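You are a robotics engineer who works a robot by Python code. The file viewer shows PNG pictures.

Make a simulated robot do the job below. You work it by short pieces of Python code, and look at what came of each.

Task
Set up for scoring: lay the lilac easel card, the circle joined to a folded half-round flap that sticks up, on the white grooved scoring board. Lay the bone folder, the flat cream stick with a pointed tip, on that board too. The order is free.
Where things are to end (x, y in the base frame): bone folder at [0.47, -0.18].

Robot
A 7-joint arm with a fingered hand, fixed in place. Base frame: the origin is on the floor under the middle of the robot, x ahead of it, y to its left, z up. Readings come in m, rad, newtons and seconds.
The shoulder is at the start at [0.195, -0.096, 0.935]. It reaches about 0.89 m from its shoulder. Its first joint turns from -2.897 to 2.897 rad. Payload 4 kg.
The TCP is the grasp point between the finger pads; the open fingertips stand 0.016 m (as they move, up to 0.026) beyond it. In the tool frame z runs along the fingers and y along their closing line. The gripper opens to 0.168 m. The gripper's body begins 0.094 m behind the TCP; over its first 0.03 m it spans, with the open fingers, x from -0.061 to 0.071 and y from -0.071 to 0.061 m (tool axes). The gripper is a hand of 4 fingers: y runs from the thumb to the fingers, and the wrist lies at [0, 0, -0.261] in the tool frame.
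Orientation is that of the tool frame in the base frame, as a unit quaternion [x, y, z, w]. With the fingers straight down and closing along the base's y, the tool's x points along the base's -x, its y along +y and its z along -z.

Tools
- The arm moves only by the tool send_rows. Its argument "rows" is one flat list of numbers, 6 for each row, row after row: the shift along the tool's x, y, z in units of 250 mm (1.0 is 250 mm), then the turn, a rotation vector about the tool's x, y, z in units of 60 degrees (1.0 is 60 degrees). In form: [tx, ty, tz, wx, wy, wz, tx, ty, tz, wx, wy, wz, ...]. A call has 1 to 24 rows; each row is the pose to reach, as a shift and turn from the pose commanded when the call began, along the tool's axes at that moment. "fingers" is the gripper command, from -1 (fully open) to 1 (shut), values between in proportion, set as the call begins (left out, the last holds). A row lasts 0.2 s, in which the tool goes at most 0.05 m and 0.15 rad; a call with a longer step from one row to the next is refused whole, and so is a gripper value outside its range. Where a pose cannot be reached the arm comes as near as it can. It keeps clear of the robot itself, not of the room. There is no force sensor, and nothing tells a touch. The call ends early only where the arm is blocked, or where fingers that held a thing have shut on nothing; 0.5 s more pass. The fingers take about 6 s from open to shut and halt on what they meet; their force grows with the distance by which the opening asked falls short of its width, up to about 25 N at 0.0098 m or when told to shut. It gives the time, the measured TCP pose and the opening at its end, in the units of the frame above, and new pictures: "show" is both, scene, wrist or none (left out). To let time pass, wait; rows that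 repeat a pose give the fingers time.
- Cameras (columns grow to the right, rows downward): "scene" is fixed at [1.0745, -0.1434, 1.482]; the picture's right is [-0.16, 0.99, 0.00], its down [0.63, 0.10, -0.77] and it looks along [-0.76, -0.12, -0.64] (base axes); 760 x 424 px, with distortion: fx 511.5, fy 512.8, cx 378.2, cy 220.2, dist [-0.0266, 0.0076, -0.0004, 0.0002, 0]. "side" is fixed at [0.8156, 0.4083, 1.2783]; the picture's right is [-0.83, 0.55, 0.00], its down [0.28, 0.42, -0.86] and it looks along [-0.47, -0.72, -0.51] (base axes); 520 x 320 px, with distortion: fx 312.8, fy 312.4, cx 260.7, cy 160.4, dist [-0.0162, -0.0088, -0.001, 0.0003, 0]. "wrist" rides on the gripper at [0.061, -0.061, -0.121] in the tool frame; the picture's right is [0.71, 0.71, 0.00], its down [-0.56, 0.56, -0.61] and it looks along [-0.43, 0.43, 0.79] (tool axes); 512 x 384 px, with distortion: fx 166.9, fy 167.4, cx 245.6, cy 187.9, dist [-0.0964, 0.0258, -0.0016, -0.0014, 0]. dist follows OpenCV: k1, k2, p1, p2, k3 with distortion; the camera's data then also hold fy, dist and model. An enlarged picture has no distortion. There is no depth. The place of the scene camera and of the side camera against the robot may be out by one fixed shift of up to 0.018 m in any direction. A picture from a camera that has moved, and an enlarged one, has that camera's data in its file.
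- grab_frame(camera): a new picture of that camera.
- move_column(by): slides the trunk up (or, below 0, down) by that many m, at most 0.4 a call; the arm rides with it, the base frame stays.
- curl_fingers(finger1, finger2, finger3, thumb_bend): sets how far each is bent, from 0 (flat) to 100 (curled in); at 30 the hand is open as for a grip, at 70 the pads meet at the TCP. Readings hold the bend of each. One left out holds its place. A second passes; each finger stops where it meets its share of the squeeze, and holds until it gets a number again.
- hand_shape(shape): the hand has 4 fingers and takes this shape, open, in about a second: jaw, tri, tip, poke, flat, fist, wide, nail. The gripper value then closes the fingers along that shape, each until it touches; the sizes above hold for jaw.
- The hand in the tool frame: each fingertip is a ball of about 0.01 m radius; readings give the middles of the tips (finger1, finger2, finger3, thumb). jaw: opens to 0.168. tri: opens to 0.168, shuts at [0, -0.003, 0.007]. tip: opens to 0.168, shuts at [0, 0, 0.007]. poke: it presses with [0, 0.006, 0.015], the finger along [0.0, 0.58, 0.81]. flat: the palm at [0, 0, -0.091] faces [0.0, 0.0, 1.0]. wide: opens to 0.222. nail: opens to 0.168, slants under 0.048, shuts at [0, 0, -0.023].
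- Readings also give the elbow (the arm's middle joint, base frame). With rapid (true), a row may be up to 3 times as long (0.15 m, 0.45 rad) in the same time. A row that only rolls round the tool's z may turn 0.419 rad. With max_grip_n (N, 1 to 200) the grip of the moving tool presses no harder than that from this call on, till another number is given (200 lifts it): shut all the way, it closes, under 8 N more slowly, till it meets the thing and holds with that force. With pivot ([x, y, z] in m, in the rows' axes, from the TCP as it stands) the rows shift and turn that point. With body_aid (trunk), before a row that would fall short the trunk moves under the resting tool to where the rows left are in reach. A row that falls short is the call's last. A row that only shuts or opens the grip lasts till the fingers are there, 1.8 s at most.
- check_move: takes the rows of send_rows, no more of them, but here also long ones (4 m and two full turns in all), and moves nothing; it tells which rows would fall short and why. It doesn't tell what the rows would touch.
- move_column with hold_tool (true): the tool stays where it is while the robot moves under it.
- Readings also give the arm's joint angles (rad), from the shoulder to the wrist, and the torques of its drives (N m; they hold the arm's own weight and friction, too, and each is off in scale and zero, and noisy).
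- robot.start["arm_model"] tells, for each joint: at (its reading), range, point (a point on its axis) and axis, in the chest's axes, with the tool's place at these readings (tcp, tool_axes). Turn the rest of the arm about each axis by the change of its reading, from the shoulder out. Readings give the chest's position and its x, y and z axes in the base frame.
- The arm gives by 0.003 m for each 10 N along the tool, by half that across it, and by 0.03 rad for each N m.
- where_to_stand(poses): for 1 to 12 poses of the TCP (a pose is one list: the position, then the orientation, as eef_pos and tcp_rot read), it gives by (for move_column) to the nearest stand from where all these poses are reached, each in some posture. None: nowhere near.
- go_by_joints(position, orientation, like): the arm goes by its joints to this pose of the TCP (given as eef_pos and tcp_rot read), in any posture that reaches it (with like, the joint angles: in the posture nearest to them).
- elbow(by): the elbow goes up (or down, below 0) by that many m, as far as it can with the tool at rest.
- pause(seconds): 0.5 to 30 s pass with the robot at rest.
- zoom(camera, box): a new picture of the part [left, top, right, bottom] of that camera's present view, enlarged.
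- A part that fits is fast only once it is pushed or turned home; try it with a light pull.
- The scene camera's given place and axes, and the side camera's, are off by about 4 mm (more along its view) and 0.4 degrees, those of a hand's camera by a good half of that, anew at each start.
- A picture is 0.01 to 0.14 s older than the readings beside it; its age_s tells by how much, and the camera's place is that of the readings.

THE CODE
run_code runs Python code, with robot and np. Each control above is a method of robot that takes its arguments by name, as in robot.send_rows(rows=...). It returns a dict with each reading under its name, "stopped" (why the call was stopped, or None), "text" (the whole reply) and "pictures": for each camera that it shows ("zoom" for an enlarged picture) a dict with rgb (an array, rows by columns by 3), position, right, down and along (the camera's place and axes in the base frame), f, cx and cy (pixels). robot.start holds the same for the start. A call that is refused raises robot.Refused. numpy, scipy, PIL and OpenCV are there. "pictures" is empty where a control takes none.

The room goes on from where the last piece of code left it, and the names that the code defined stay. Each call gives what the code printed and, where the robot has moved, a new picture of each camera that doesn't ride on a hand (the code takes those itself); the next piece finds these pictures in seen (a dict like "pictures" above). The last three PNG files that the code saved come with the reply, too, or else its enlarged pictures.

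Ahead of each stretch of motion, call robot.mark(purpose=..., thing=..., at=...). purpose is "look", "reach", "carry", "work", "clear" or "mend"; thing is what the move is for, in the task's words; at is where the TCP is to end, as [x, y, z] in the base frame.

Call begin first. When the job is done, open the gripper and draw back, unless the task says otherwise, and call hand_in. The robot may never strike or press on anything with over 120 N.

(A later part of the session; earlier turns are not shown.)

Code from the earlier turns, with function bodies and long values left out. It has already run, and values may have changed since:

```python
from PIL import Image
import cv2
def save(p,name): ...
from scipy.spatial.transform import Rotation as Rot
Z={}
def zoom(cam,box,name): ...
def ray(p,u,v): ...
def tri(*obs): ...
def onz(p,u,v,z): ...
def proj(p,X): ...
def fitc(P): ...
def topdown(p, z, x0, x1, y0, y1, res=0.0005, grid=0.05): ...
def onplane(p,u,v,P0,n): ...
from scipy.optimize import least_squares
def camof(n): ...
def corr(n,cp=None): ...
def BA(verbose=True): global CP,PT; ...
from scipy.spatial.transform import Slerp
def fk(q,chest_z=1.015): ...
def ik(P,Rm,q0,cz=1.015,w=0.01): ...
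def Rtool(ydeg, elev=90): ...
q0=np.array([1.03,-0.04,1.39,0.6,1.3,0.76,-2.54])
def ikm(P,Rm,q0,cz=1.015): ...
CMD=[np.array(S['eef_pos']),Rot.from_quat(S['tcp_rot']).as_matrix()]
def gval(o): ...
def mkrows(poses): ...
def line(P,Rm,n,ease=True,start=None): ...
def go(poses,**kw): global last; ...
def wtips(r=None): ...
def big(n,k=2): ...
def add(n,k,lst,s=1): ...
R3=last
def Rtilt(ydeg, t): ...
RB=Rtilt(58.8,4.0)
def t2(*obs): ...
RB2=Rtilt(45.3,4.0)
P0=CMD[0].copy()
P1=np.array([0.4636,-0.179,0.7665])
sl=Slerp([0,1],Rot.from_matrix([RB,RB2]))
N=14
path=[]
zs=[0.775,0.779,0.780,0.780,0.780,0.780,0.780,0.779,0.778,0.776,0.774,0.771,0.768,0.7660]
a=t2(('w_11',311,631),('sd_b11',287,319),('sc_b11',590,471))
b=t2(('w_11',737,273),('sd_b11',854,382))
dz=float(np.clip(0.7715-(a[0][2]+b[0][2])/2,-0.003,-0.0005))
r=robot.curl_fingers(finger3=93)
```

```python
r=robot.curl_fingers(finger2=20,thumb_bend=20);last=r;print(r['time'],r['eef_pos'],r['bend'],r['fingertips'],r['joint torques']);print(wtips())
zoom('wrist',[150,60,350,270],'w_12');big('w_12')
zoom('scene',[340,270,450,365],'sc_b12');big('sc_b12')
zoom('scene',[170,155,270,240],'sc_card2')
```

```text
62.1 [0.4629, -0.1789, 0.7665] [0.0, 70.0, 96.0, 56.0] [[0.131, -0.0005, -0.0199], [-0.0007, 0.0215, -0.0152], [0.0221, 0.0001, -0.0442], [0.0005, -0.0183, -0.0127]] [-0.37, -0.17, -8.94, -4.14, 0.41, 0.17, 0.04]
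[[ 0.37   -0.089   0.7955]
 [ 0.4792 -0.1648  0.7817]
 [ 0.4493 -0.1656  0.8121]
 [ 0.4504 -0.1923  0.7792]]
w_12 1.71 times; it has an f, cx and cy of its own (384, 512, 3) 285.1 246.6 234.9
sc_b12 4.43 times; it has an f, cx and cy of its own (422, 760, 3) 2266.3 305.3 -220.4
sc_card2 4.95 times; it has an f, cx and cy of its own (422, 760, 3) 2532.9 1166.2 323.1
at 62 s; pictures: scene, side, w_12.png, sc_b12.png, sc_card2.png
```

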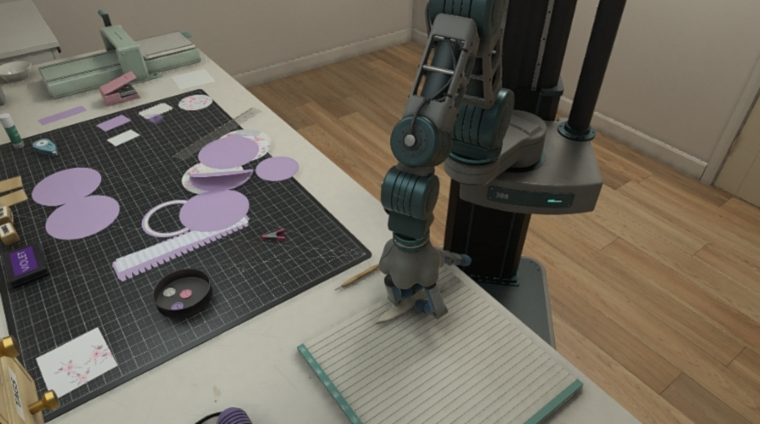

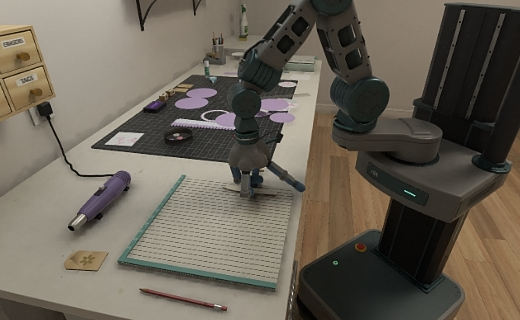

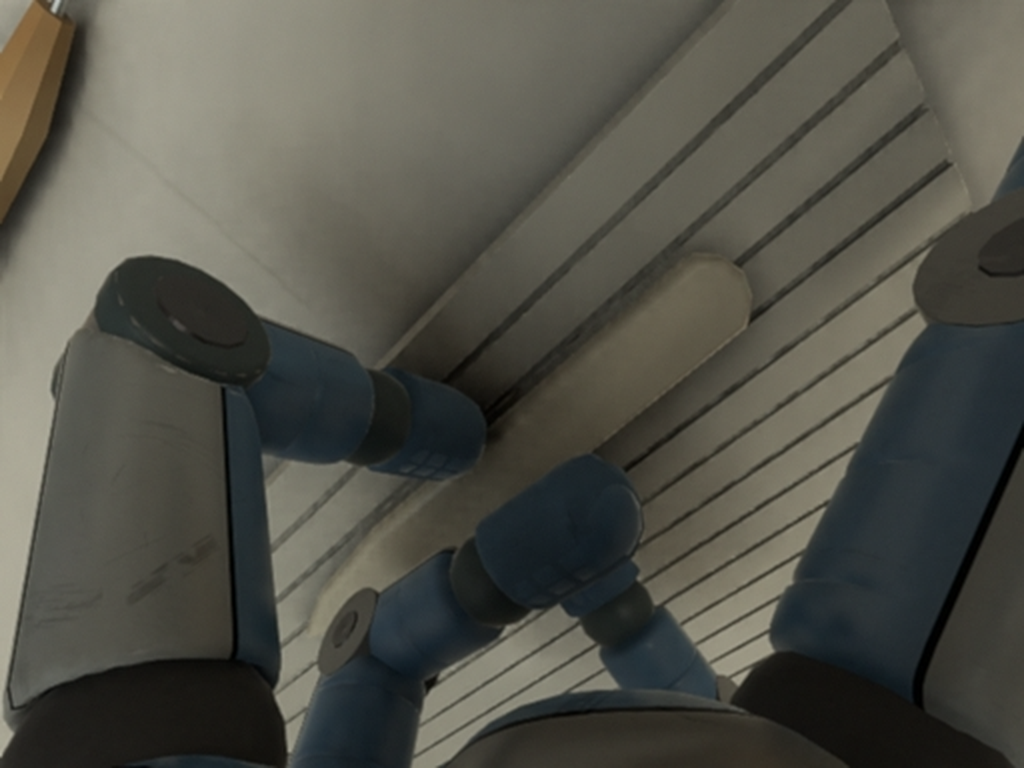

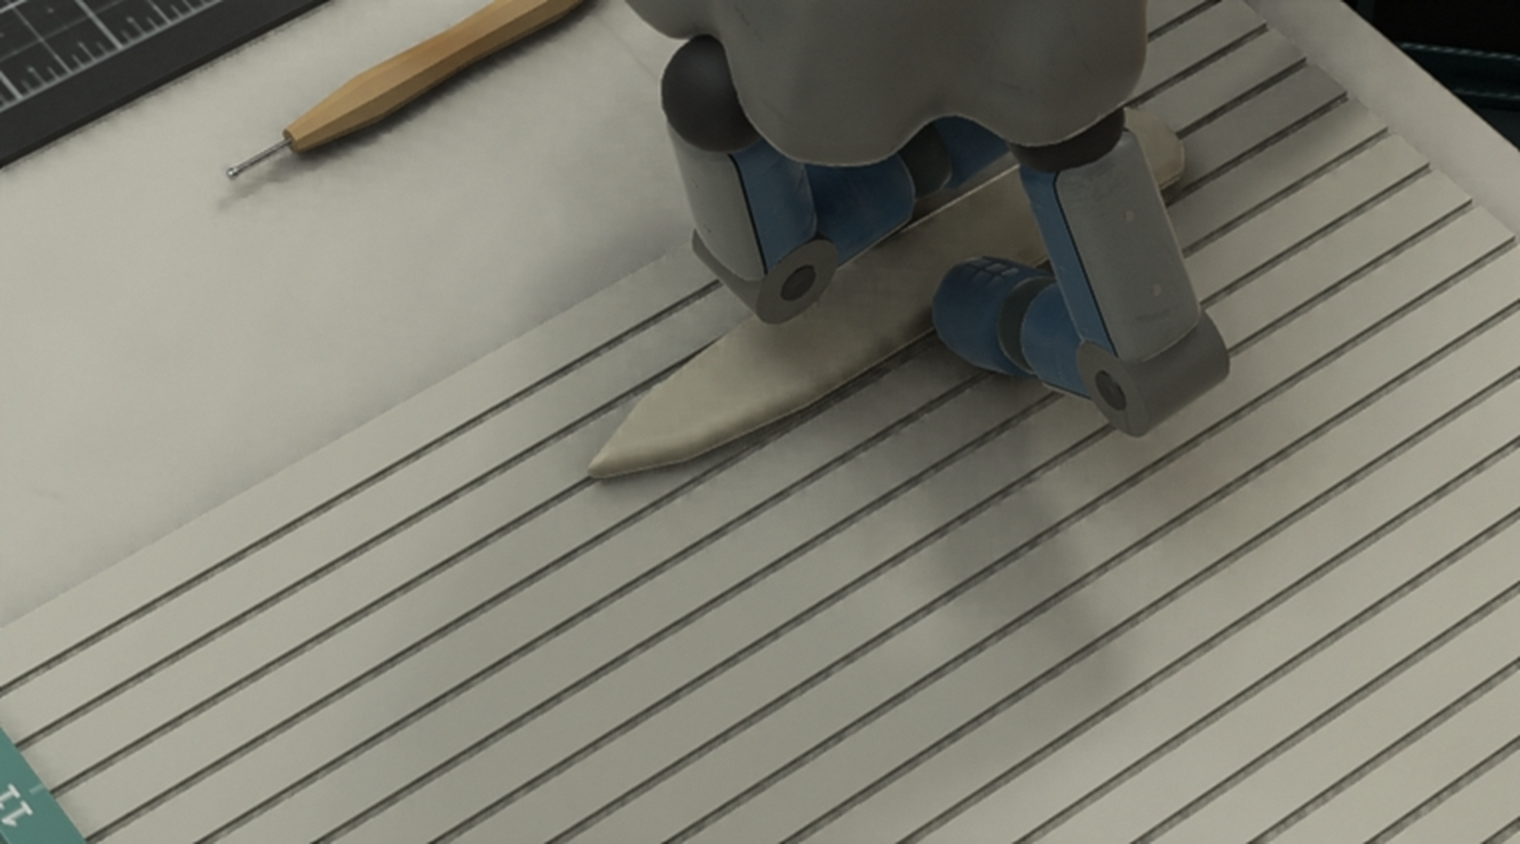

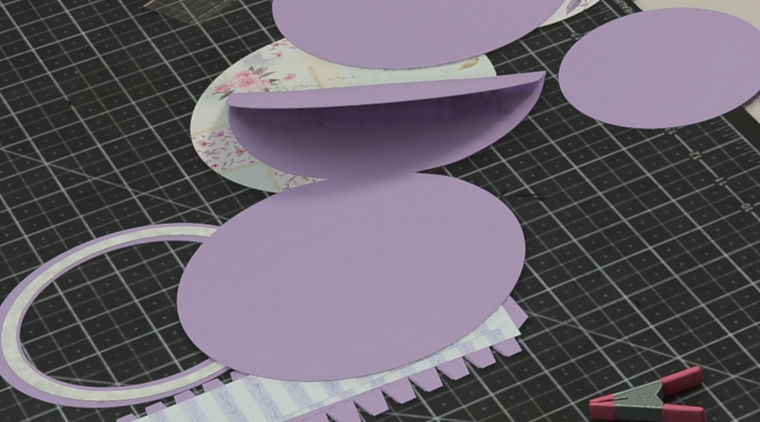

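```python
P0=CMD[0].copy()
robot.mark(purpose='clear',thing='bone folder',at=[0.452,-0.225,0.85])
path=[(P0+d,RB2) for d in np.array([[0,0,0.010],[0,0,0.030],[-0.002,-0.008,0.055],[-0.006,-0.025,0.075],[-0.011,-0.046,0.085]])]
go(path)
r=robot.hand_shape(shape='tip');last=r;print(r['time'],r['shape'],r['bend'],r['fingertips'],r['finger_gap'])
```

```text
time: 63.7
eef_pos: [0.451, -0.2267, 0.8513]
tcp_rot: [0.379, 0.925, 0.014, -0.033]
finger_gap: 0.1209
shape: fingers
bend: [0.0, 64.0, 93.0, 50.0]
fingertips: [[0.131, -0.0005, -0.0199], [0.0003, 0.0303, -0.0113], [0.0218, 0.0005, -0.0369], [0.0003, -0.0328, -0.0049]]
joint angles: [0.689, -0.227, 0.12, 2.164, -0.04, 0.923, -1.225]
joint torques: [-0.61, -0.82, -9.28, -6.1, 0.11, 0.07, 0.04]
elbow: [0.2463, -0.1341, 1.2701]
joints allow a turn about the tool's z of: [4.538, -1.92]
trunk travel left (down, up): [-0.499, 0.091]
chest position: [-0.0008, -0.0003, 1.0137]
chest axes: [[1.0, -0.0001, -0.0001], [0.0001, 1.0, 0.0], [0.0001, 0.0, 1.0]]
stopped None err [-0.0016 -0.0017  0.0019] [0.002 0.001 0.002]
64.6 tip [5.0, 31.0, 11.0, 31.0] [[0.1234, 0.0, -0.0133], [-0.0002, 0.0926, 0.0064], [-0.117, 0.0006, -0.0072], [0.0004, -0.0908, 0.0073]] 0.166
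at 65 s; pictures: scene, side
```

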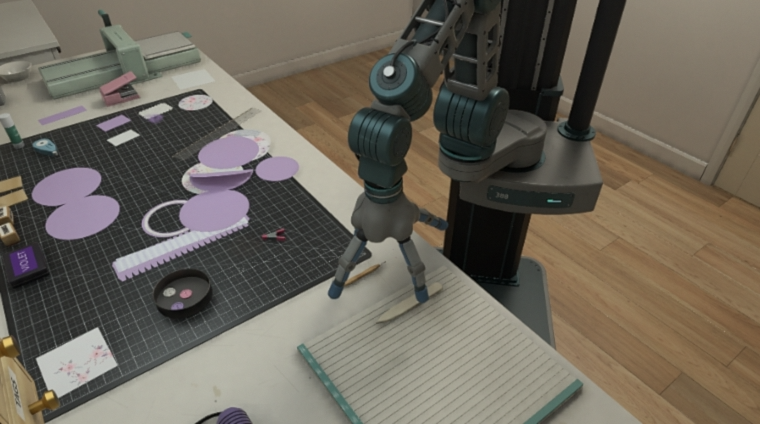

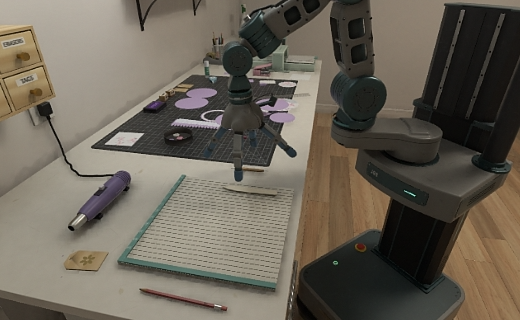

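```python
p=Z['w_3'];Rm=Rot.from_quat(R3['tcp_rot']).as_matrix();T=np.array(R3['eef_pos']);pc=corr('w_3')
for g,(u,v) in [(0.0316,(264,340)),(0.0178,(302,364)),(0.001,(337,388)),('nail',(117,276))]:
    print(g,[(Rm.T@(onplane(pc,u/2,v/2,T+Rm[:,0]*xf,Rm[:,0])-T)).round(4) for xf in(0.012,0.014)])
def cardpts(c,n=200):
    x,y,z,a,f,L,r=c;u=np.array([np.cos(a),np.sin(a),0]);v=np.array([-np.sin(a),np.cos(a),0]);k=np.array([0,0,1.]);O=np.array([x,y,z])
    t=np.linspace(-np.pi/2,np.pi/2,n)[:,None];t2_=np.linspace(-np.pi,np.pi,2*n)[:,None]
    return dict(flap=O+r*(np.cos(t)*(u*np.cos(f)+k*np.sin(f))+np.sin(t)*v),half=O+r*(np.cos(t)*u+np.sin(t)*v),circ=O+L*u+r*(np.cos(t2_)*u+np.sin(t2_)*v),fold=O+r*np.linspace(-1,1,n)[:,None]*v,R=(O+r*v)[None])
CO=[('sc_card','circ',[(178,297),(250,372),(310,381),(400,368),(480,325),(525,250),(505,204),(460,179),(220,226)]),
('sc_card','flap',[(240,107),(270,108),(330,106),(400,101),(470,92),(520,82)]),('sc_card','fold',[(260,92),(350,86),(450,79),(520,74)]),('sc_card','R',[(545,72)]),
('sc_card','half',[(240,141),(275,167),(470,151),(520,116)]),
('sd_card','circ',[(39,203),(70,235),(150,251),(240,241),(300,214),(315,192),(170,142),(90,158)]),('sd_card','R',[(455,152)]),('sd_card','flap',[(229,81),(300,103),(400,135)]),('sd_card','half',[(222,122),(360,171),(420,164)])]
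def curve_d(uv,P):
    if len(uv)==1: return (uv[0]-P[0])
    A=uv[:-1];B=uv[1:];out=[]
    for q in P:
        t=np.clip(((q-A)*(B-A)).sum(1)/(((B-A)**2).sum(1)+1e-12),0,1);out.append(np.linalg.norm(A+t[:,None]*(B-A)-q,axis=1).min())
    return np.array(out)
def fitcard(CO,c0,zp=0.7645):
    cs={n:corr(n) for n,_,_ in CO}
    def r(c):
        M=cardpts(c);return np.concatenate([curve_d(proj(cs[n],M[k]),np.array(P,float))*(3 if n[0]=='w' else 1) for n,k,P in CO]+[[(c[2]-zp)/0.0005]])
    s=least_squares(r,c0,x_scale=[.001]*3+[.01,.01,.001,.001],loss='soft_l1');print('rms',np.sqrt((s.fun**2).mean()));return s.x
CARD=fitcard(CO,[0.118,-0.686,0.7645,0.3,0.45,0.147,0.075]);print(CARD.round(4),np.degrees(CARD[3:5]))
def overlay(n,c,k=2,extra=None):
    im=np.array(Image.fromarray(Z[n]['rgb']).resize((Z[n]['rgb'].shape[1]*k,Z[n]['rgb'].shape[0]*k),Image.LANCZOS))
    for nm,P in cardpts(c,25).items():
        for uv in (proj(corr(n),P)+0.5)*k: cv2.circle(im,tuple(uv.astype(int)),1,(255,255,0) if nm=='flap' else (0,255,0),-1)
    Image.fromarray(im).save(n+'_o.png')
overlay('sc_card',CARD);overlay('sd_card',CARD)
```

```text
0.0316 [array([ 0.012 , -0.0589, -0.044 ]), array([ 0.014 , -0.059 , -0.0472])]
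0.0178 [array([ 0.012 , -0.0528, -0.0431]), array([ 0.014 , -0.0531, -0.0462])]
0.001 [array([ 0.012 , -0.0466, -0.0425]), array([ 0.014 , -0.0472, -0.0457])]
nail [array([ 0.012 , -0.0759, -0.0522]), array([ 0.014 , -0.0753, -0.0549])]
rms 1.340329461547575
[ 0.1165 -0.689   0.7646  0.286   0.4733  0.1483  0.0766] [16.38448191 27.11816644]
at 65 s; pictures: sc_card_o.png, sd_card_o.png
```

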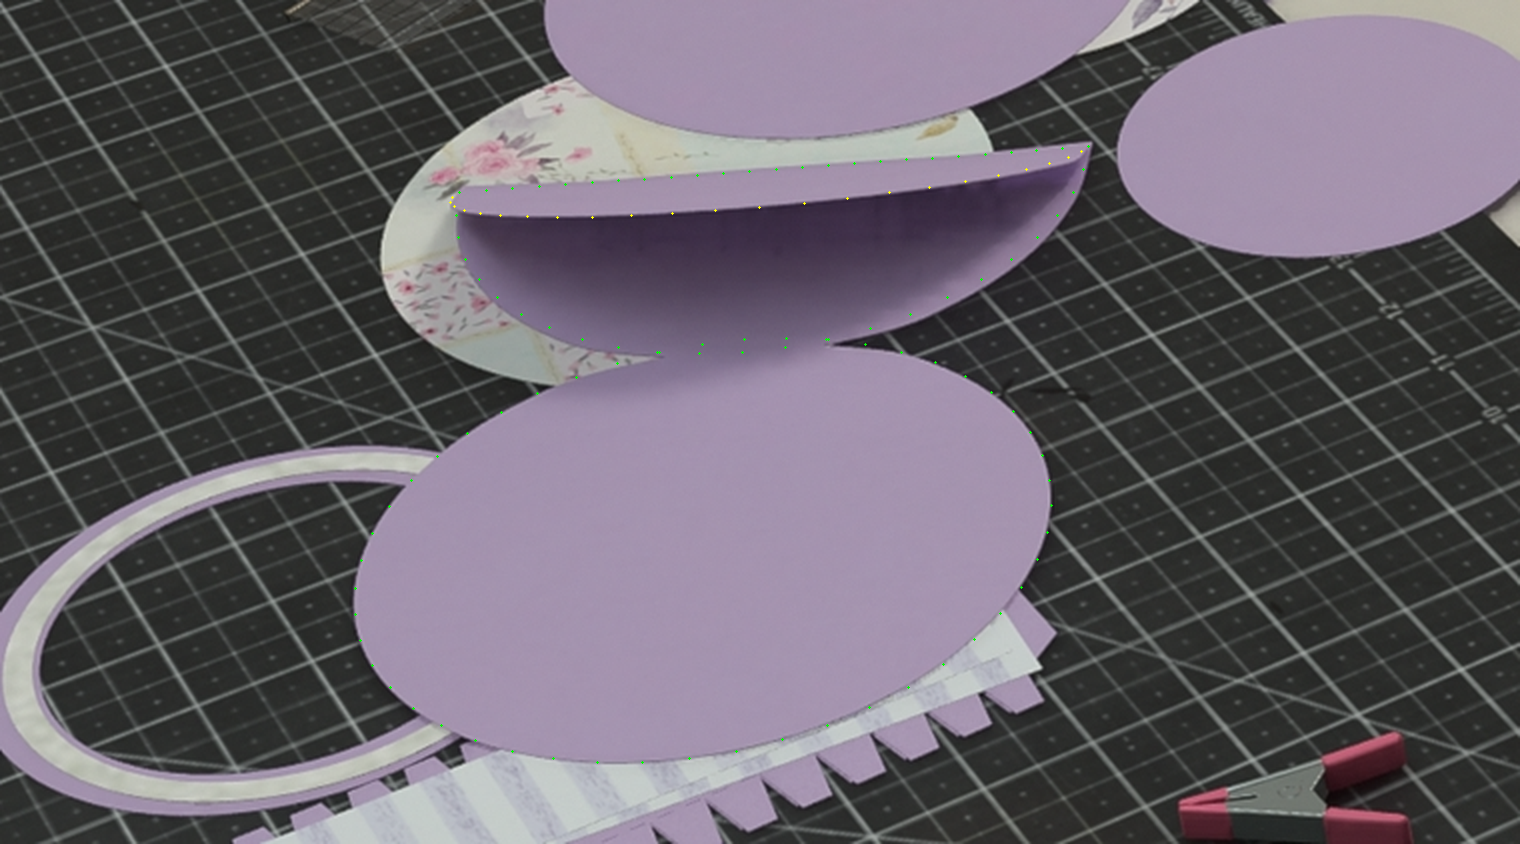

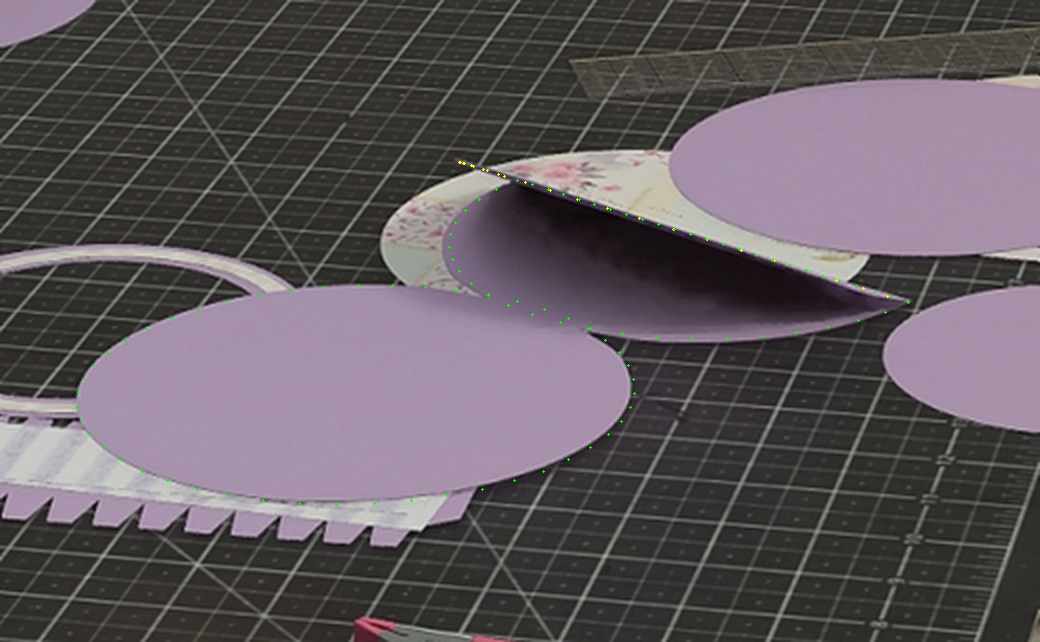

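```python
def cardaxes(c):
    x,y,z,a,f,L,r=c;u=np.array([np.cos(a),np.sin(a),0]);v=np.array([-np.sin(a),np.cos(a),0]);k=np.array([0,0,1.])
    return np.array([x,y,z]),u,v,u*np.cos(f)+k*np.sin(f),-u*np.sin(f)+k*np.cos(f)
O,u_,v_,fd,fn=cardaxes(CARD)
def Rcard(h,e,frac=1.0):
    Rm=Rtool(h,e);nt=Rm.T@fn;ro=np.arctan2(nt[0],-nt[1]);return Rm@Rot.from_rotvec([0,0,ro*frac]).as_matrix()
def clear(Rm,T,g):
    pts=dict(low=[0,0.0095+g/2,0.007],up=[0,-0.0095-g/2,0.007],kn=[0,0.0466+0.39*g,-0.041],f1=[0.103,0,0.002],f3=[-0.103,0,0.002],body=[0,0.061,-0.094])
    return {k:(round(float((T+Rm@p-O)[2]),4),round(float((T+Rm@p-O)@fn),4)) for k,p in pts.items()}
for h,e in((30,39),(33,39),(36,40)):
    RC=Rcard(h,e);TG=O+0.060*fd-RC[:,2]*0.007;TP=TG+0.045*fd+0.004*fn
    q,er=ikm(TG,RC,q0);print(h,e,'misalign',np.degrees(np.arccos(-RC[:,1]@fn)).round(1),TG.round(4),q.round(2),er.round(4),clear(RC,TG,0.014))
    pa=line(TP,RC,20);print(robot.check_move(rows=mkrows(pa+line(TG,RC,2,start=pa[-1])+[(TG+[0,0,0.06],RC)]))['text'])
```

```text
30 39 misalign 12.5 [ 0.1725 -0.6712  0.7964] [ 0.79  0.28  1.22  0.97  1.12  0.53 -2.3 ] 0.0 {'low': (0.0146, -0.0161), 'up': (0.0401, 0.0161), 'kn': (0.0173, -0.0405), 'f1': (0.0217, 0.0011), 'f3': (0.0393, 0.0011), 'body': (0.0438, -0.0378)}
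every row is in reach
fingertips at the last pose, as now bent (base frame): [[0.127, -0.557, 0.855], [0.223, -0.655, 0.782], [0.229, -0.774, 0.871], [0.114, -0.695, 0.923]]
33 39 misalign 12.7 [ 0.1723 -0.671   0.7964] [ 0.7   0.41  1.17  1.05  1.04  0.46 -2.26] 0.0 {'low': (0.0146, -0.0161), 'up': (0.0401, 0.0161), 'kn': (0.0175, -0.0402), 'f1': (0.0198, 0.0011), 'f3': (0.0412, 0.0011), 'body': (0.0439, -0.0372)}
every row is in reach
fingertips at the last pose, as now bent (base frame): [[0.123, -0.558, 0.852], [0.223, -0.654, 0.782], [0.232, -0.772, 0.874], [0.114, -0.696, 0.923]]
36 40 misalign 14.1 [ 0.1721 -0.6708  0.7965] [ 0.74  0.36  1.08  1.21  0.97  0.41 -2.19] 0.0 {'low': (0.0149, -0.016), 'up': (0.0398, 0.016), 'kn': (0.0188, -0.0388), 'f1': (0.0181, 0.0012), 'f3': (0.043, 0.0012), 'body': (0.0461, -0.0346)}
every row is in reach
fingertips at the last pose, as now bent (base frame): [[0.118, -0.56, 0.85], [0.224, -0.653, 0.783], [0.235, -0.769, 0.876], [0.113, -0.698, 0.921]]
at 65 s; pictures: scene, side
```

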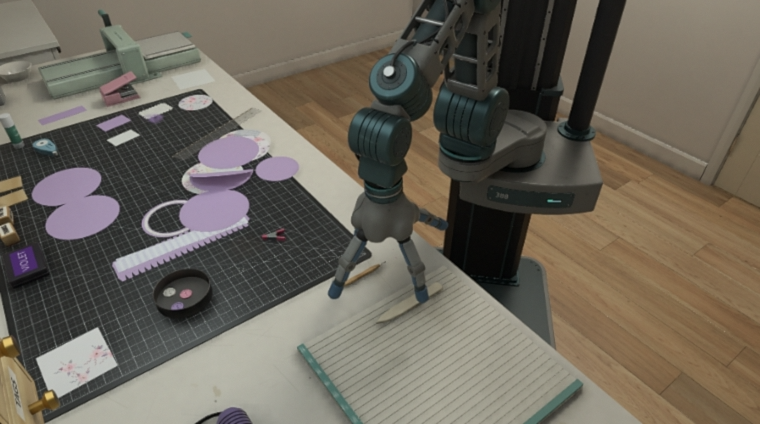

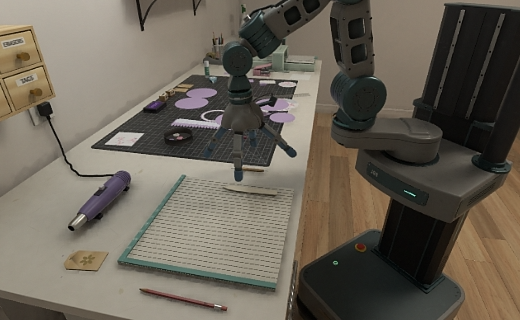

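```python
RC=Rcard(32,39);TG=O+0.060*fd-RC[:,2]*0.007;TP=TG+0.048*fd+0.004*fn
pa=line(TP,RC,24);pa=[(P+[0,0,0.025*np.sin(np.pi*(i+1)/24)],R_) for i,(P,R_) in enumerate(pa)]
ck=robot.check_move(rows=mkrows(pa))['text'];print(ck)
if ck.startswith('every row'):
    robot.mark(purpose='reach',thing='lilac easel card',at=TG.round(4).tolist())
    go(pa,fingers=gval(0.015),max_grip_n=25,show='wrist');print(wtips());R13=last
    zoom('wrist',[110,40,380,250],'w_13');overlay('w_13',CARD)
    zoom('side',[200,80,290,140],'sd_13');overlay('sd_13',CARD)
    zoom('scene',[150,130,290,250],'sc_13');overlay('sc_13',CARD)
```

```text
every row is in reach
fingertips at the last pose, as now bent (base frame): [[0.163, -0.546, 0.818], [0.262, -0.643, 0.747], [0.27, -0.761, 0.838], [0.153, -0.684, 0.888]]
time: 69.9
eef_pos: [0.2106, -0.6612, 0.8211]
tcp_rot: [0.487, 0.76, -0.389, -0.186]
finger_gap: 0.0157
shape: tip
bend: [4.0, 67.0, 4.0, 66.0]
fingertips: [[0.1234, 0.0, -0.0133], [0.0003, 0.0169, 0.0067], [-0.1237, 0.0001, -0.013], [0.0006, -0.0165, 0.0064]]
joint angles: [1.0, -0.091, 1.148, 1.018, 1.218, 0.602, -2.274]
joint torques: [0.21, -0.95, -17.76, -5.8, 1.32, -1.15, 0.06]
elbow: [0.3052, -0.3391, 1.0874]
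joints allow a turn about the tool's z of: [5.76, -0.698]
trunk travel left (down, up): [-0.499, 0.091]
chest position: [-0.001, -0.0004, 1.0137]
chest axes: [[1.0, 0.0, 0.0001], [0.0, 1.0, 0.0], [-0.0001, 0.0, 1.0]]
stopped None err [-0.001  -0.0017 -0.0007] [ 0.001  0.002 -0.002]
[[ 0.163  -0.5466  0.8176]
 [ 0.2161 -0.6599  0.8038]
 [ 0.2758 -0.7652  0.8411]
 [ 0.1963 -0.667   0.8298]]
w_13 1.68 times; it has an f, cx and cy of its own (384, 512, 3) 280.9 255.7 271.4
sd_13 5.34 times; it has an f, cx and cy of its own (321, 520, 3) 1670.0 343.9 430.1
sc_13 3.50 times; it has an f, cx and cy of its own (422, 760, 3) 1790.3 936.1 316.6
at 70 s; pictures: scene, side, sd_13_o.png, sc_13.png, sc_13_o.png
```

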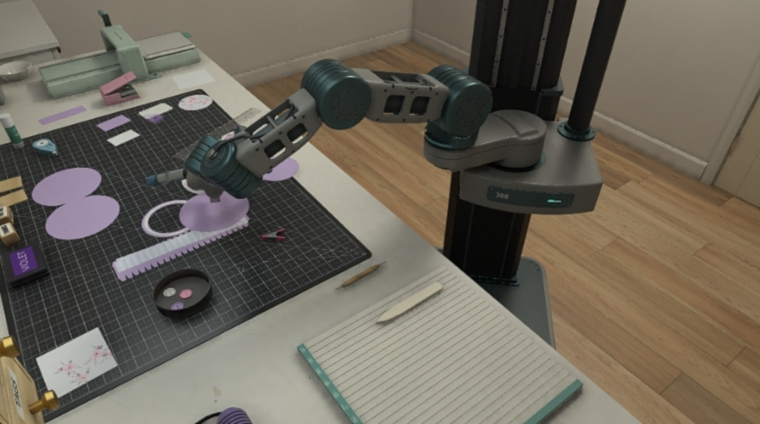

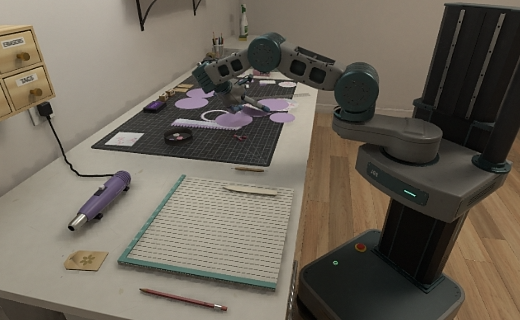

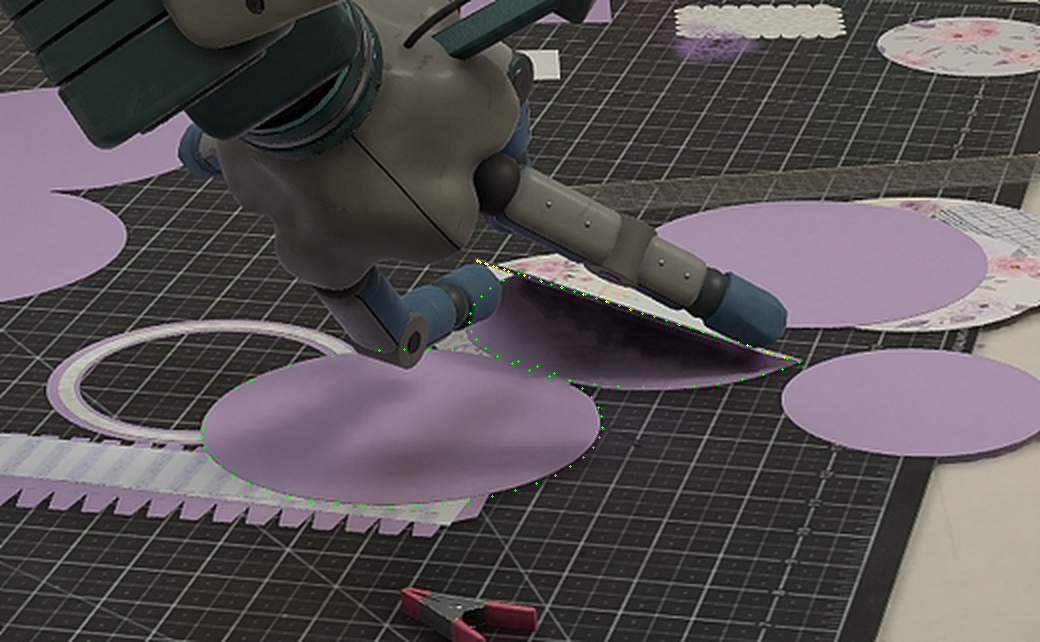

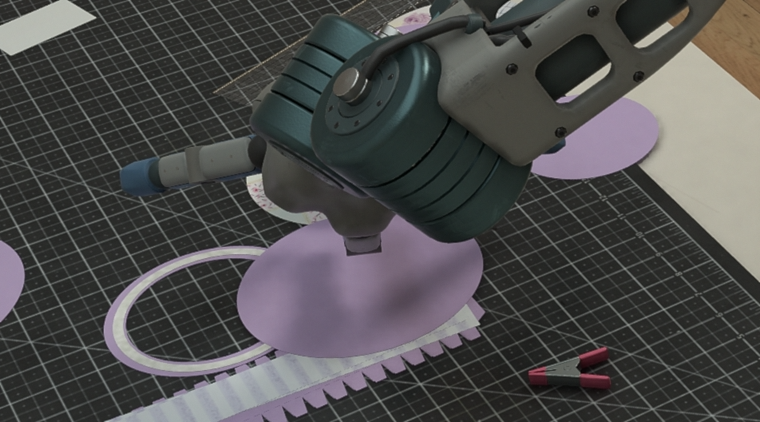

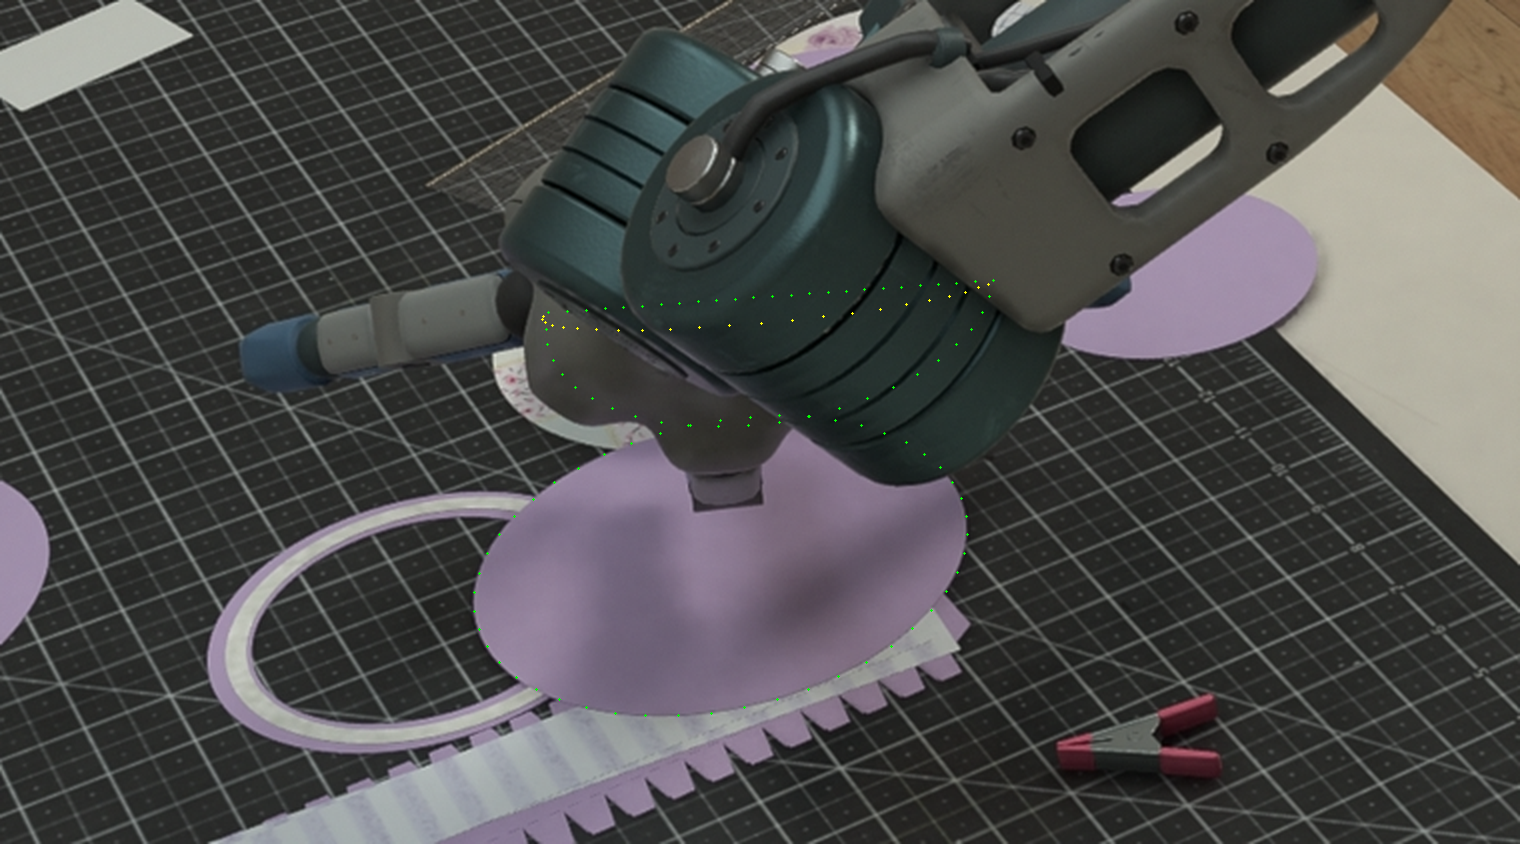

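```python
overlay('w_13',CARD)
zoom('side',[222,92,272,124],'sd_13b');overlay('sd_13b',CARD)
im=np.array(Image.open('sd_13b_o.png'));pc=corr('sd_13b')
for X in wtips():
    uv=(proj(pc,X)+0.5)*2; r=0.0095*pc['f']/((X-pc['position'])@pc['along'])*2;cv2.circle(im,tuple(uv.astype(int)),int(r),(255,0,0),1)
Image.fromarray(im).save('sd_13b_o.png')
```

```text
sd_13b 10.02 times; it has an f, cx and cy of its own (321, 520, 3) 3132.9 397.6 685.9
at 70 s; pictures: w_13_o.png, sd_13b.png, sd_13b_o.png
```

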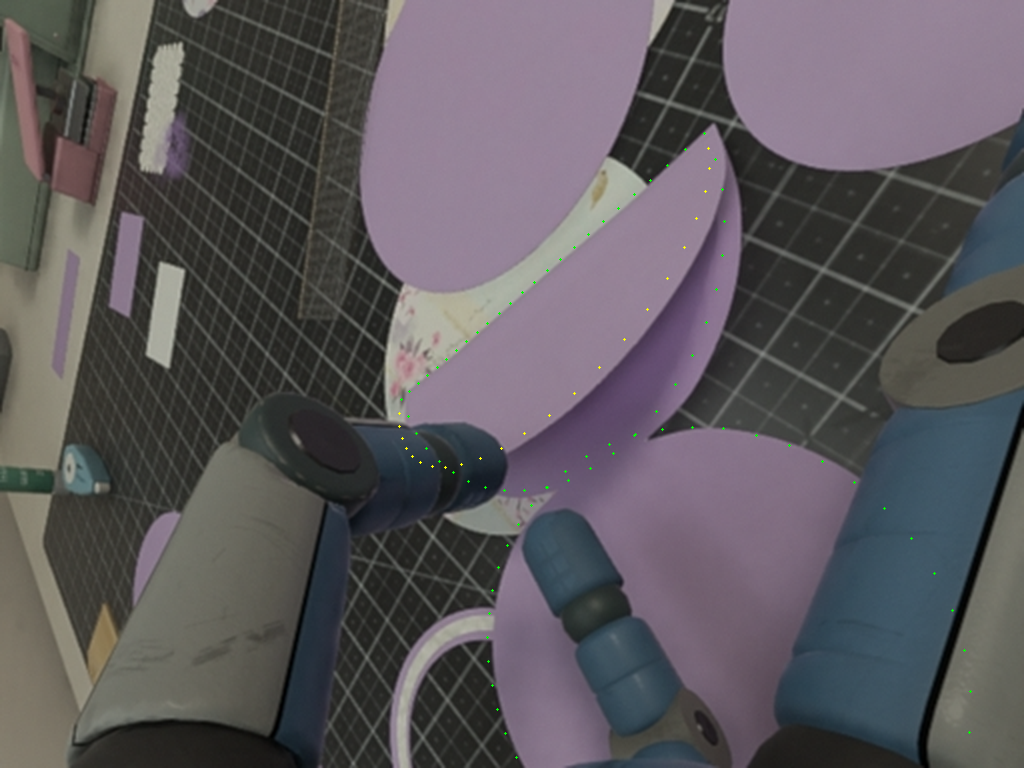

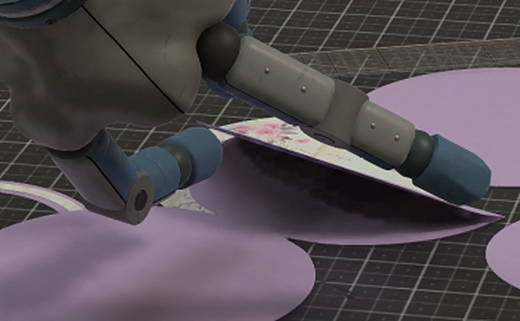

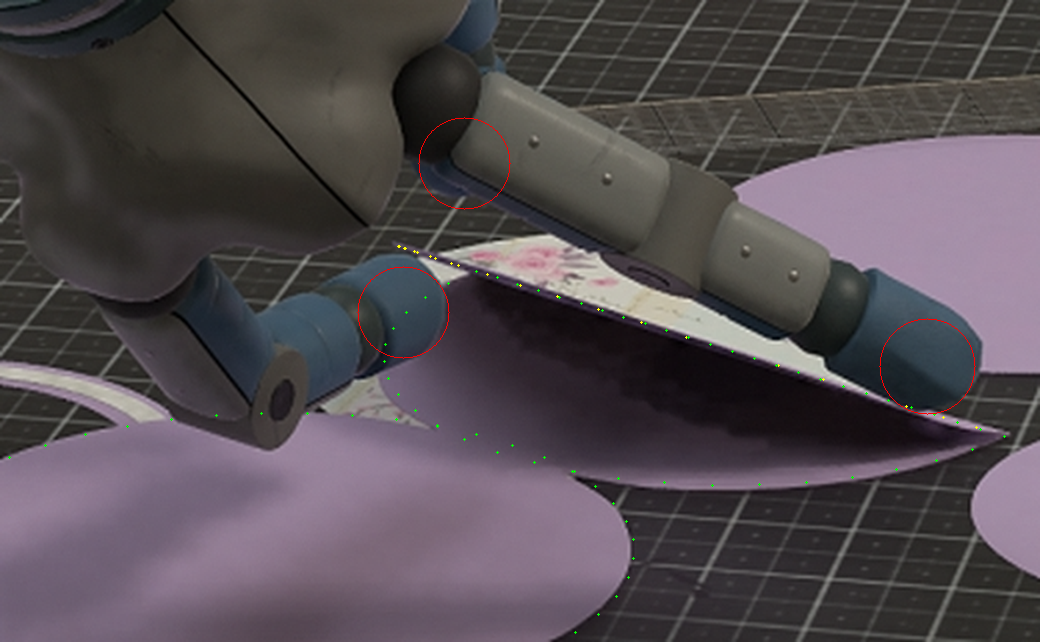

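```python
h2=lambda L:[((u+0.5)/2-0.5,(v+0.5)/2-0.5) for u,v in L]
CO2=[('w_13','R',h2([(713,124)])),('w_13','fold',h2([(648,184),(560,261),(470,342)])),('w_13','flap',h2([(725,175),(708,240),(660,318),(600,383),(530,437)])),
('w_13','half',h2([(742,230),(725,325),(680,405)])),('w_13','circ',h2([(700,428),(800,444),(858,473),(494,650),(508,565),(510,745)]))]
def fit2(c0):
    cs={n:corr(n) for n in('w_13','sd_13b')}
    def r(c):
        M=cardpts(c);o=[curve_d(proj(cs[n],M[k]),np.array(P,float))*1.5 for n,k,P in CO2]
        o.append(curve_d(proj(cs['sd_13b'],M['flap']),np.array(h2([(500,281+4),(700,340+4),(900,401+4)])))/4)
        o.append([(c[2]-0.7643)/0.001,(c[4]-CARD[4])/0.01,(c[5]-CARD[5])/0.001,(c[6]-CARD[6])/0.0005])
        return np.concatenate(o)
    s=least_squares(r,c0,x_scale=[.001]*3+[.01,.01,.001,.001]);print('rms',np.sqrt((s.fun**2).mean()));return s.x
CARD2=fit2(CARD);print(CARD2.round(4),np.degrees(CARD2[3:5]),(CARD2-CARD).round(4))
overlay('w_13',CARD2);overlay('sd_13b',CARD2)
```

```text
rms 1.7485498587036812
[ 0.1186 -0.6845  0.7665  0.2885  0.4658  0.1494  0.0774] [16.52785266 26.68919423] [ 0.002   0.0045  0.0019  0.0025 -0.0075  0.0011  0.0009]
at 70 s; pictures: w_13_o.png, sd_13b_o.png
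```

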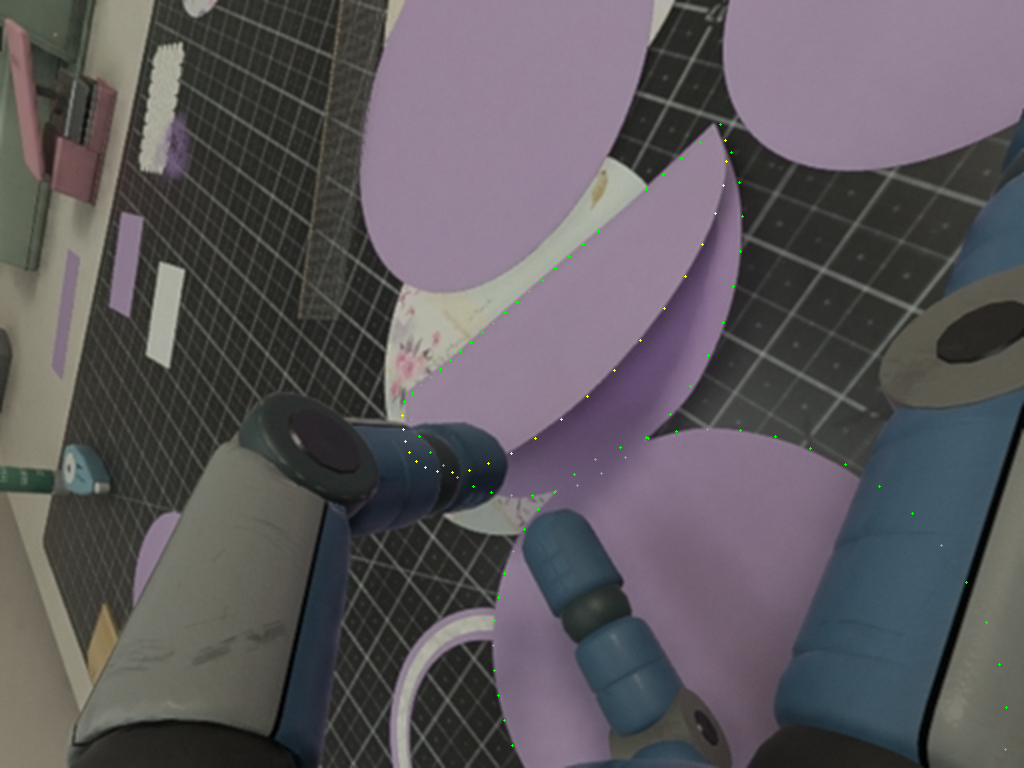

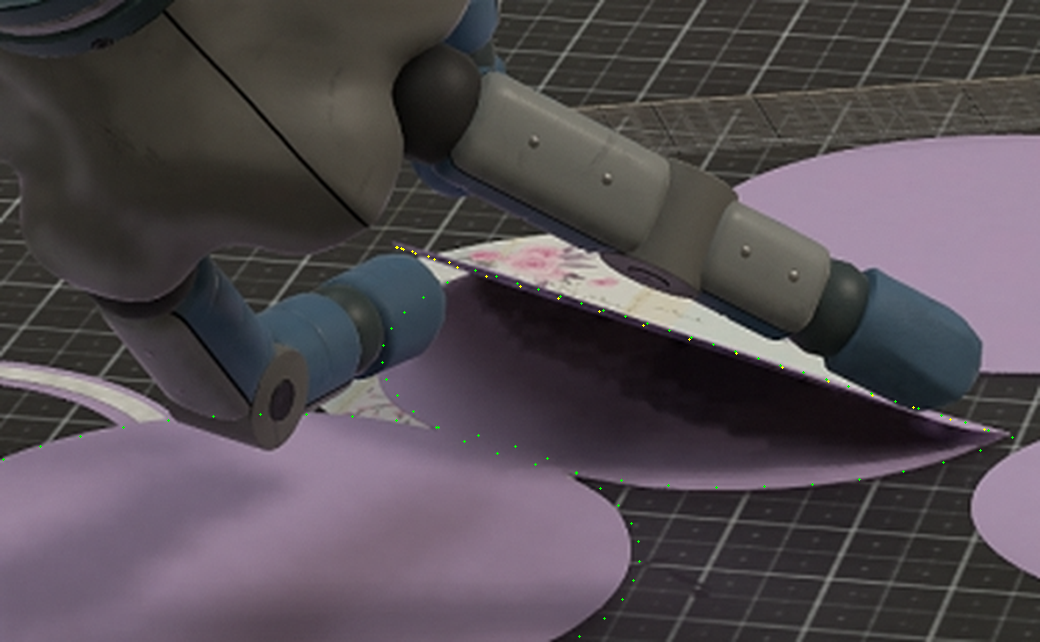

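```python
O,u_,v_,fd,fn=cardaxes(CARD2)
err=np.array(R13['eef_pos'])-CMD[0]
TG=O+0.0615*fd-0.001*fn-RC[:,2]*0.007-err
d=CMD[0]-TG;da=(d@fd)*fd;dn=d-da;print(TG,d@fd,d@fn,d@v_)
pa=[(TG+da*a+dn*b,RC) for a,b in[(0.9,0.65),(0.74,0.25),(0.56,0.03),(0.38,0),(0.22,0),(0.09,0),(0,0)]]
robot.mark(purpose='reach',thing='lilac easel card',at=TG.round(4).tolist())
go(pa);print(wtips());R14=last
zoom('wrist',[110,40,380,250],'w_14');zoom('side',[215,88,280,130],'sd_14');overlay('w_14',CARD2);overlay('sd_14',CARD)
```

```text
[ 0.17729758 -0.66416921  0.79835447] 0.04110578779269399 0.005586338628884742 -0.00531848594618958
time: 71.8
eef_pos: [0.1783, -0.6665, 0.7992]
tcp_rot: [0.487, 0.76, -0.388, -0.185]
finger_gap: 0.0157
shape: tip
bend: [4.0, 67.0, 4.0, 66.0]
fingertips: [[0.1234, 0.0, -0.0133], [0.0003, 0.0169, 0.0067], [-0.1237, 0.0001, -0.013], [0.0006, -0.0165, 0.0064]]
joint angles: [1.044, -0.079, 1.11, 1.185, 1.108, 0.52, -2.15]
joint torques: [-0.35, -0.4, -17.45, -5.73, 1.57, -0.97, 0.02]
elbow: [0.2897, -0.3472, 1.0976]
joints allow a turn about the tool's z of: [5.76, -0.873]
trunk travel left (down, up): [-0.499, 0.091]
chest position: [-0.0009, -0.0004, 1.0137]
chest axes: [[1.0, 0.0, 0.0], [0.0, 1.0, 0.0001], [0.0, -0.0001, 1.0]]
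stopped None err [ 0.001  -0.0023  0.0008] [ 0.001 -0.001 -0.002]
[[ 0.1307 -0.5519  0.7956]
 [ 0.1838 -0.6652  0.7819]
 [ 0.2435 -0.7705  0.8193]
 [ 0.164  -0.6723  0.8078]]
w_14 1.68 times; it has an f, cx and cy of its own (384, 512, 3) 280.9 255.7 271.4
sd_14 7.62 times; it has an f, cx and cy of its own (321, 520, 3) 2382.0 360.5 552.3
at 72 s; pictures: scene, side, sd_14.png, w_14_o.png, sd_14_o.png
```

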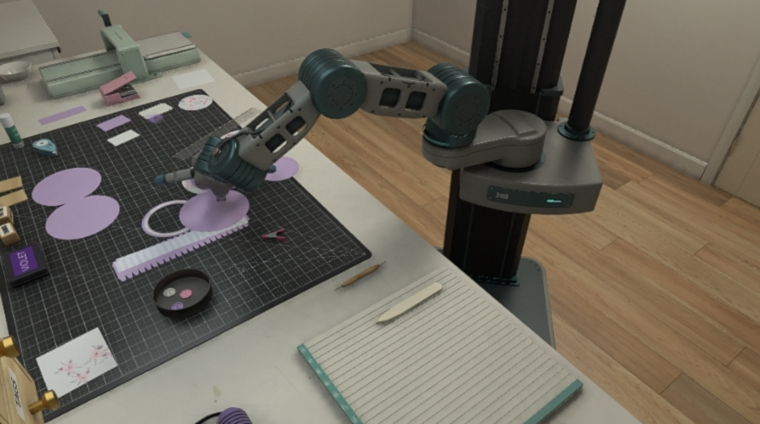

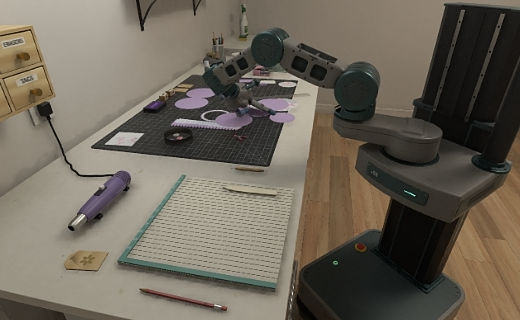

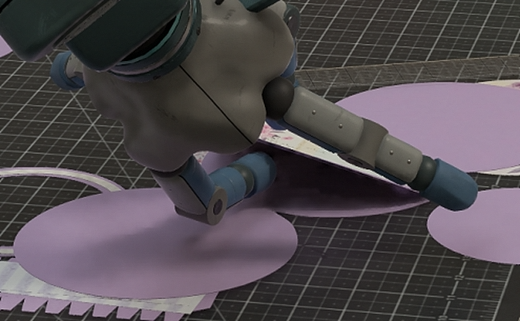

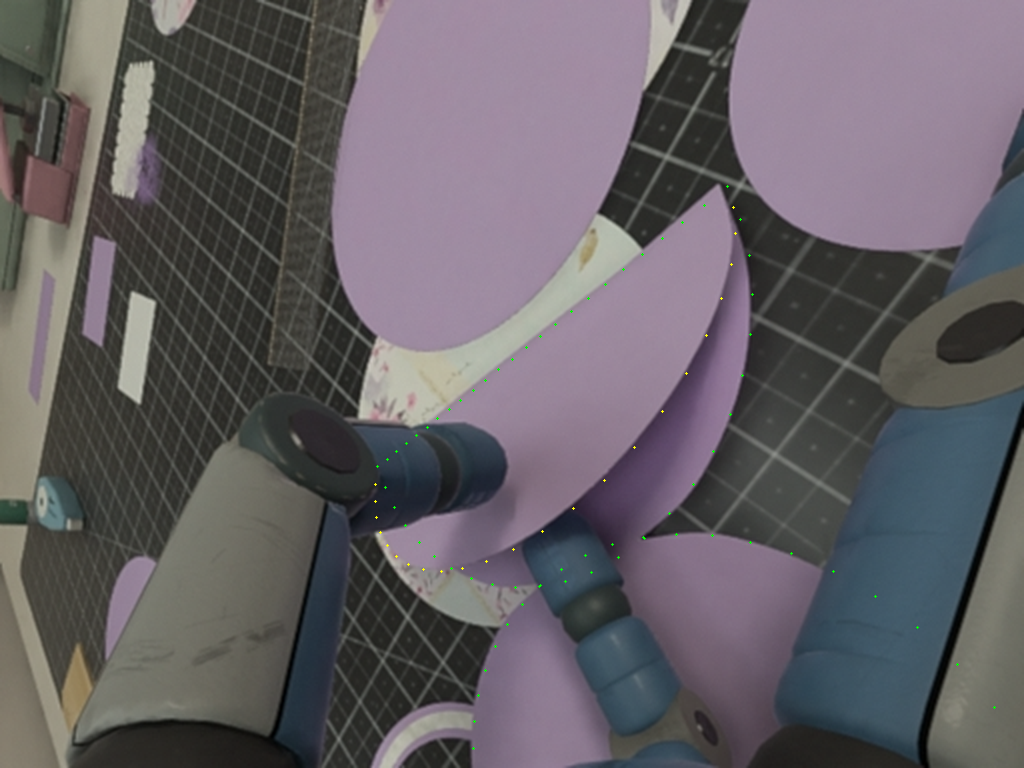

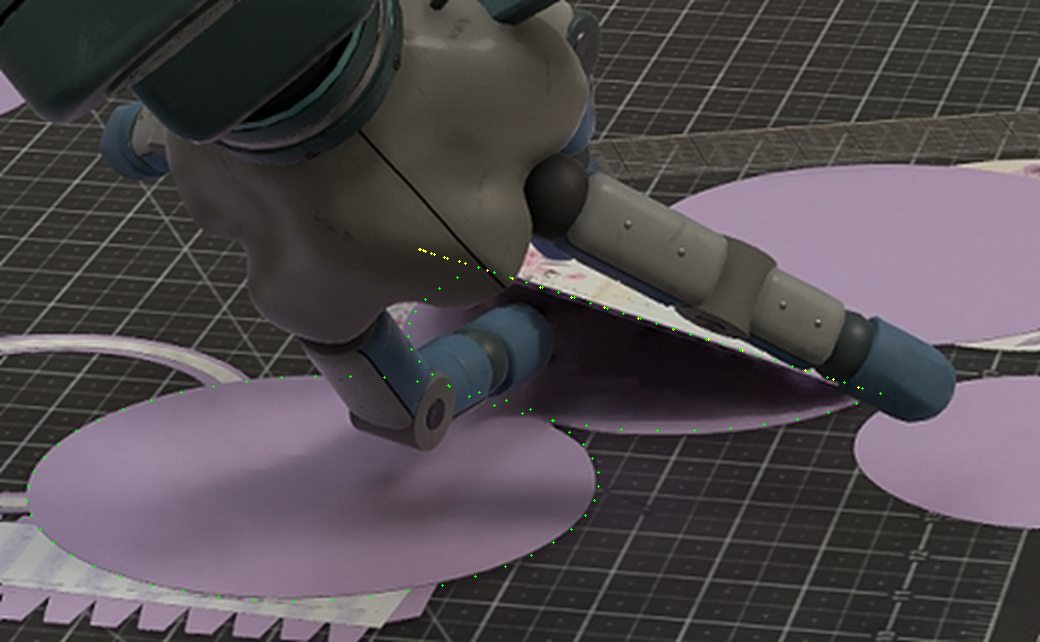

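```python
TG=CMD[0]-0.0035*fd-0.0005*fn
go([(TG,RC)]*5,fingers=1,max_grip_n=10);print(wtips());R15=last
zoom('wrist',[110,40,380,250],'w_15');zoom('side',[215,88,280,130],'sd_15');overlay('w_15',CARD2);overlay('sd_15',CARD)
```

```text
time: 73.4
eef_pos: [0.175, -0.6662, 0.7957]
tcp_rot: [0.486, 0.761, -0.389, -0.185]
finger_gap: 0.0
shape: tip
bend: [8.0, 69.0, 8.0, 70.0]
fingertips: [[0.1189, -0.0001, -0.0085], [-0.0002, 0.0084, 0.008], [-0.1213, 0.0001, -0.009], [-0.0006, -0.0082, 0.0097]]
joint angles: [1.045, -0.077, 1.112, 1.19, 1.101, 0.511, -2.143]
joint torques: [0.21, -0.01, -16.12, -5.27, 0.83, -0.09, -0.01]
elbow: [0.2835, -0.3489, 1.0978]
joints allow a turn about the tool's z of: [5.76, -0.873]
trunk travel left (down, up): [-0.499, 0.091]
chest position: [-0.0009, -0.0004, 1.0137]
chest axes: [[1.0, 0.0, 0.0], [0.0, 1.0, 0.0001], [0.0, -0.0001, 1.0]]
stopped None err [ 0.0005 -0.0012 -0.0006] [0.001 0.001 0.001]
[[ 0.1259 -0.5577  0.7897]
 [ 0.1748 -0.6678  0.7842]
 [ 0.2367 -0.7696  0.813 ]
 [ 0.164  -0.6726  0.796 ]]
w_15 1.68 times; it has an f, cx and cy of its own (384, 512, 3) 280.9 255.7 271.4
sd_15 7.62 times; it has an f, cx and cy of its own (321, 520, 3) 2382.0 360.5 552.3
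at 74 s; pictures: scene, side, sd_15.png, w_15_o.png, sd_15_o.png
```

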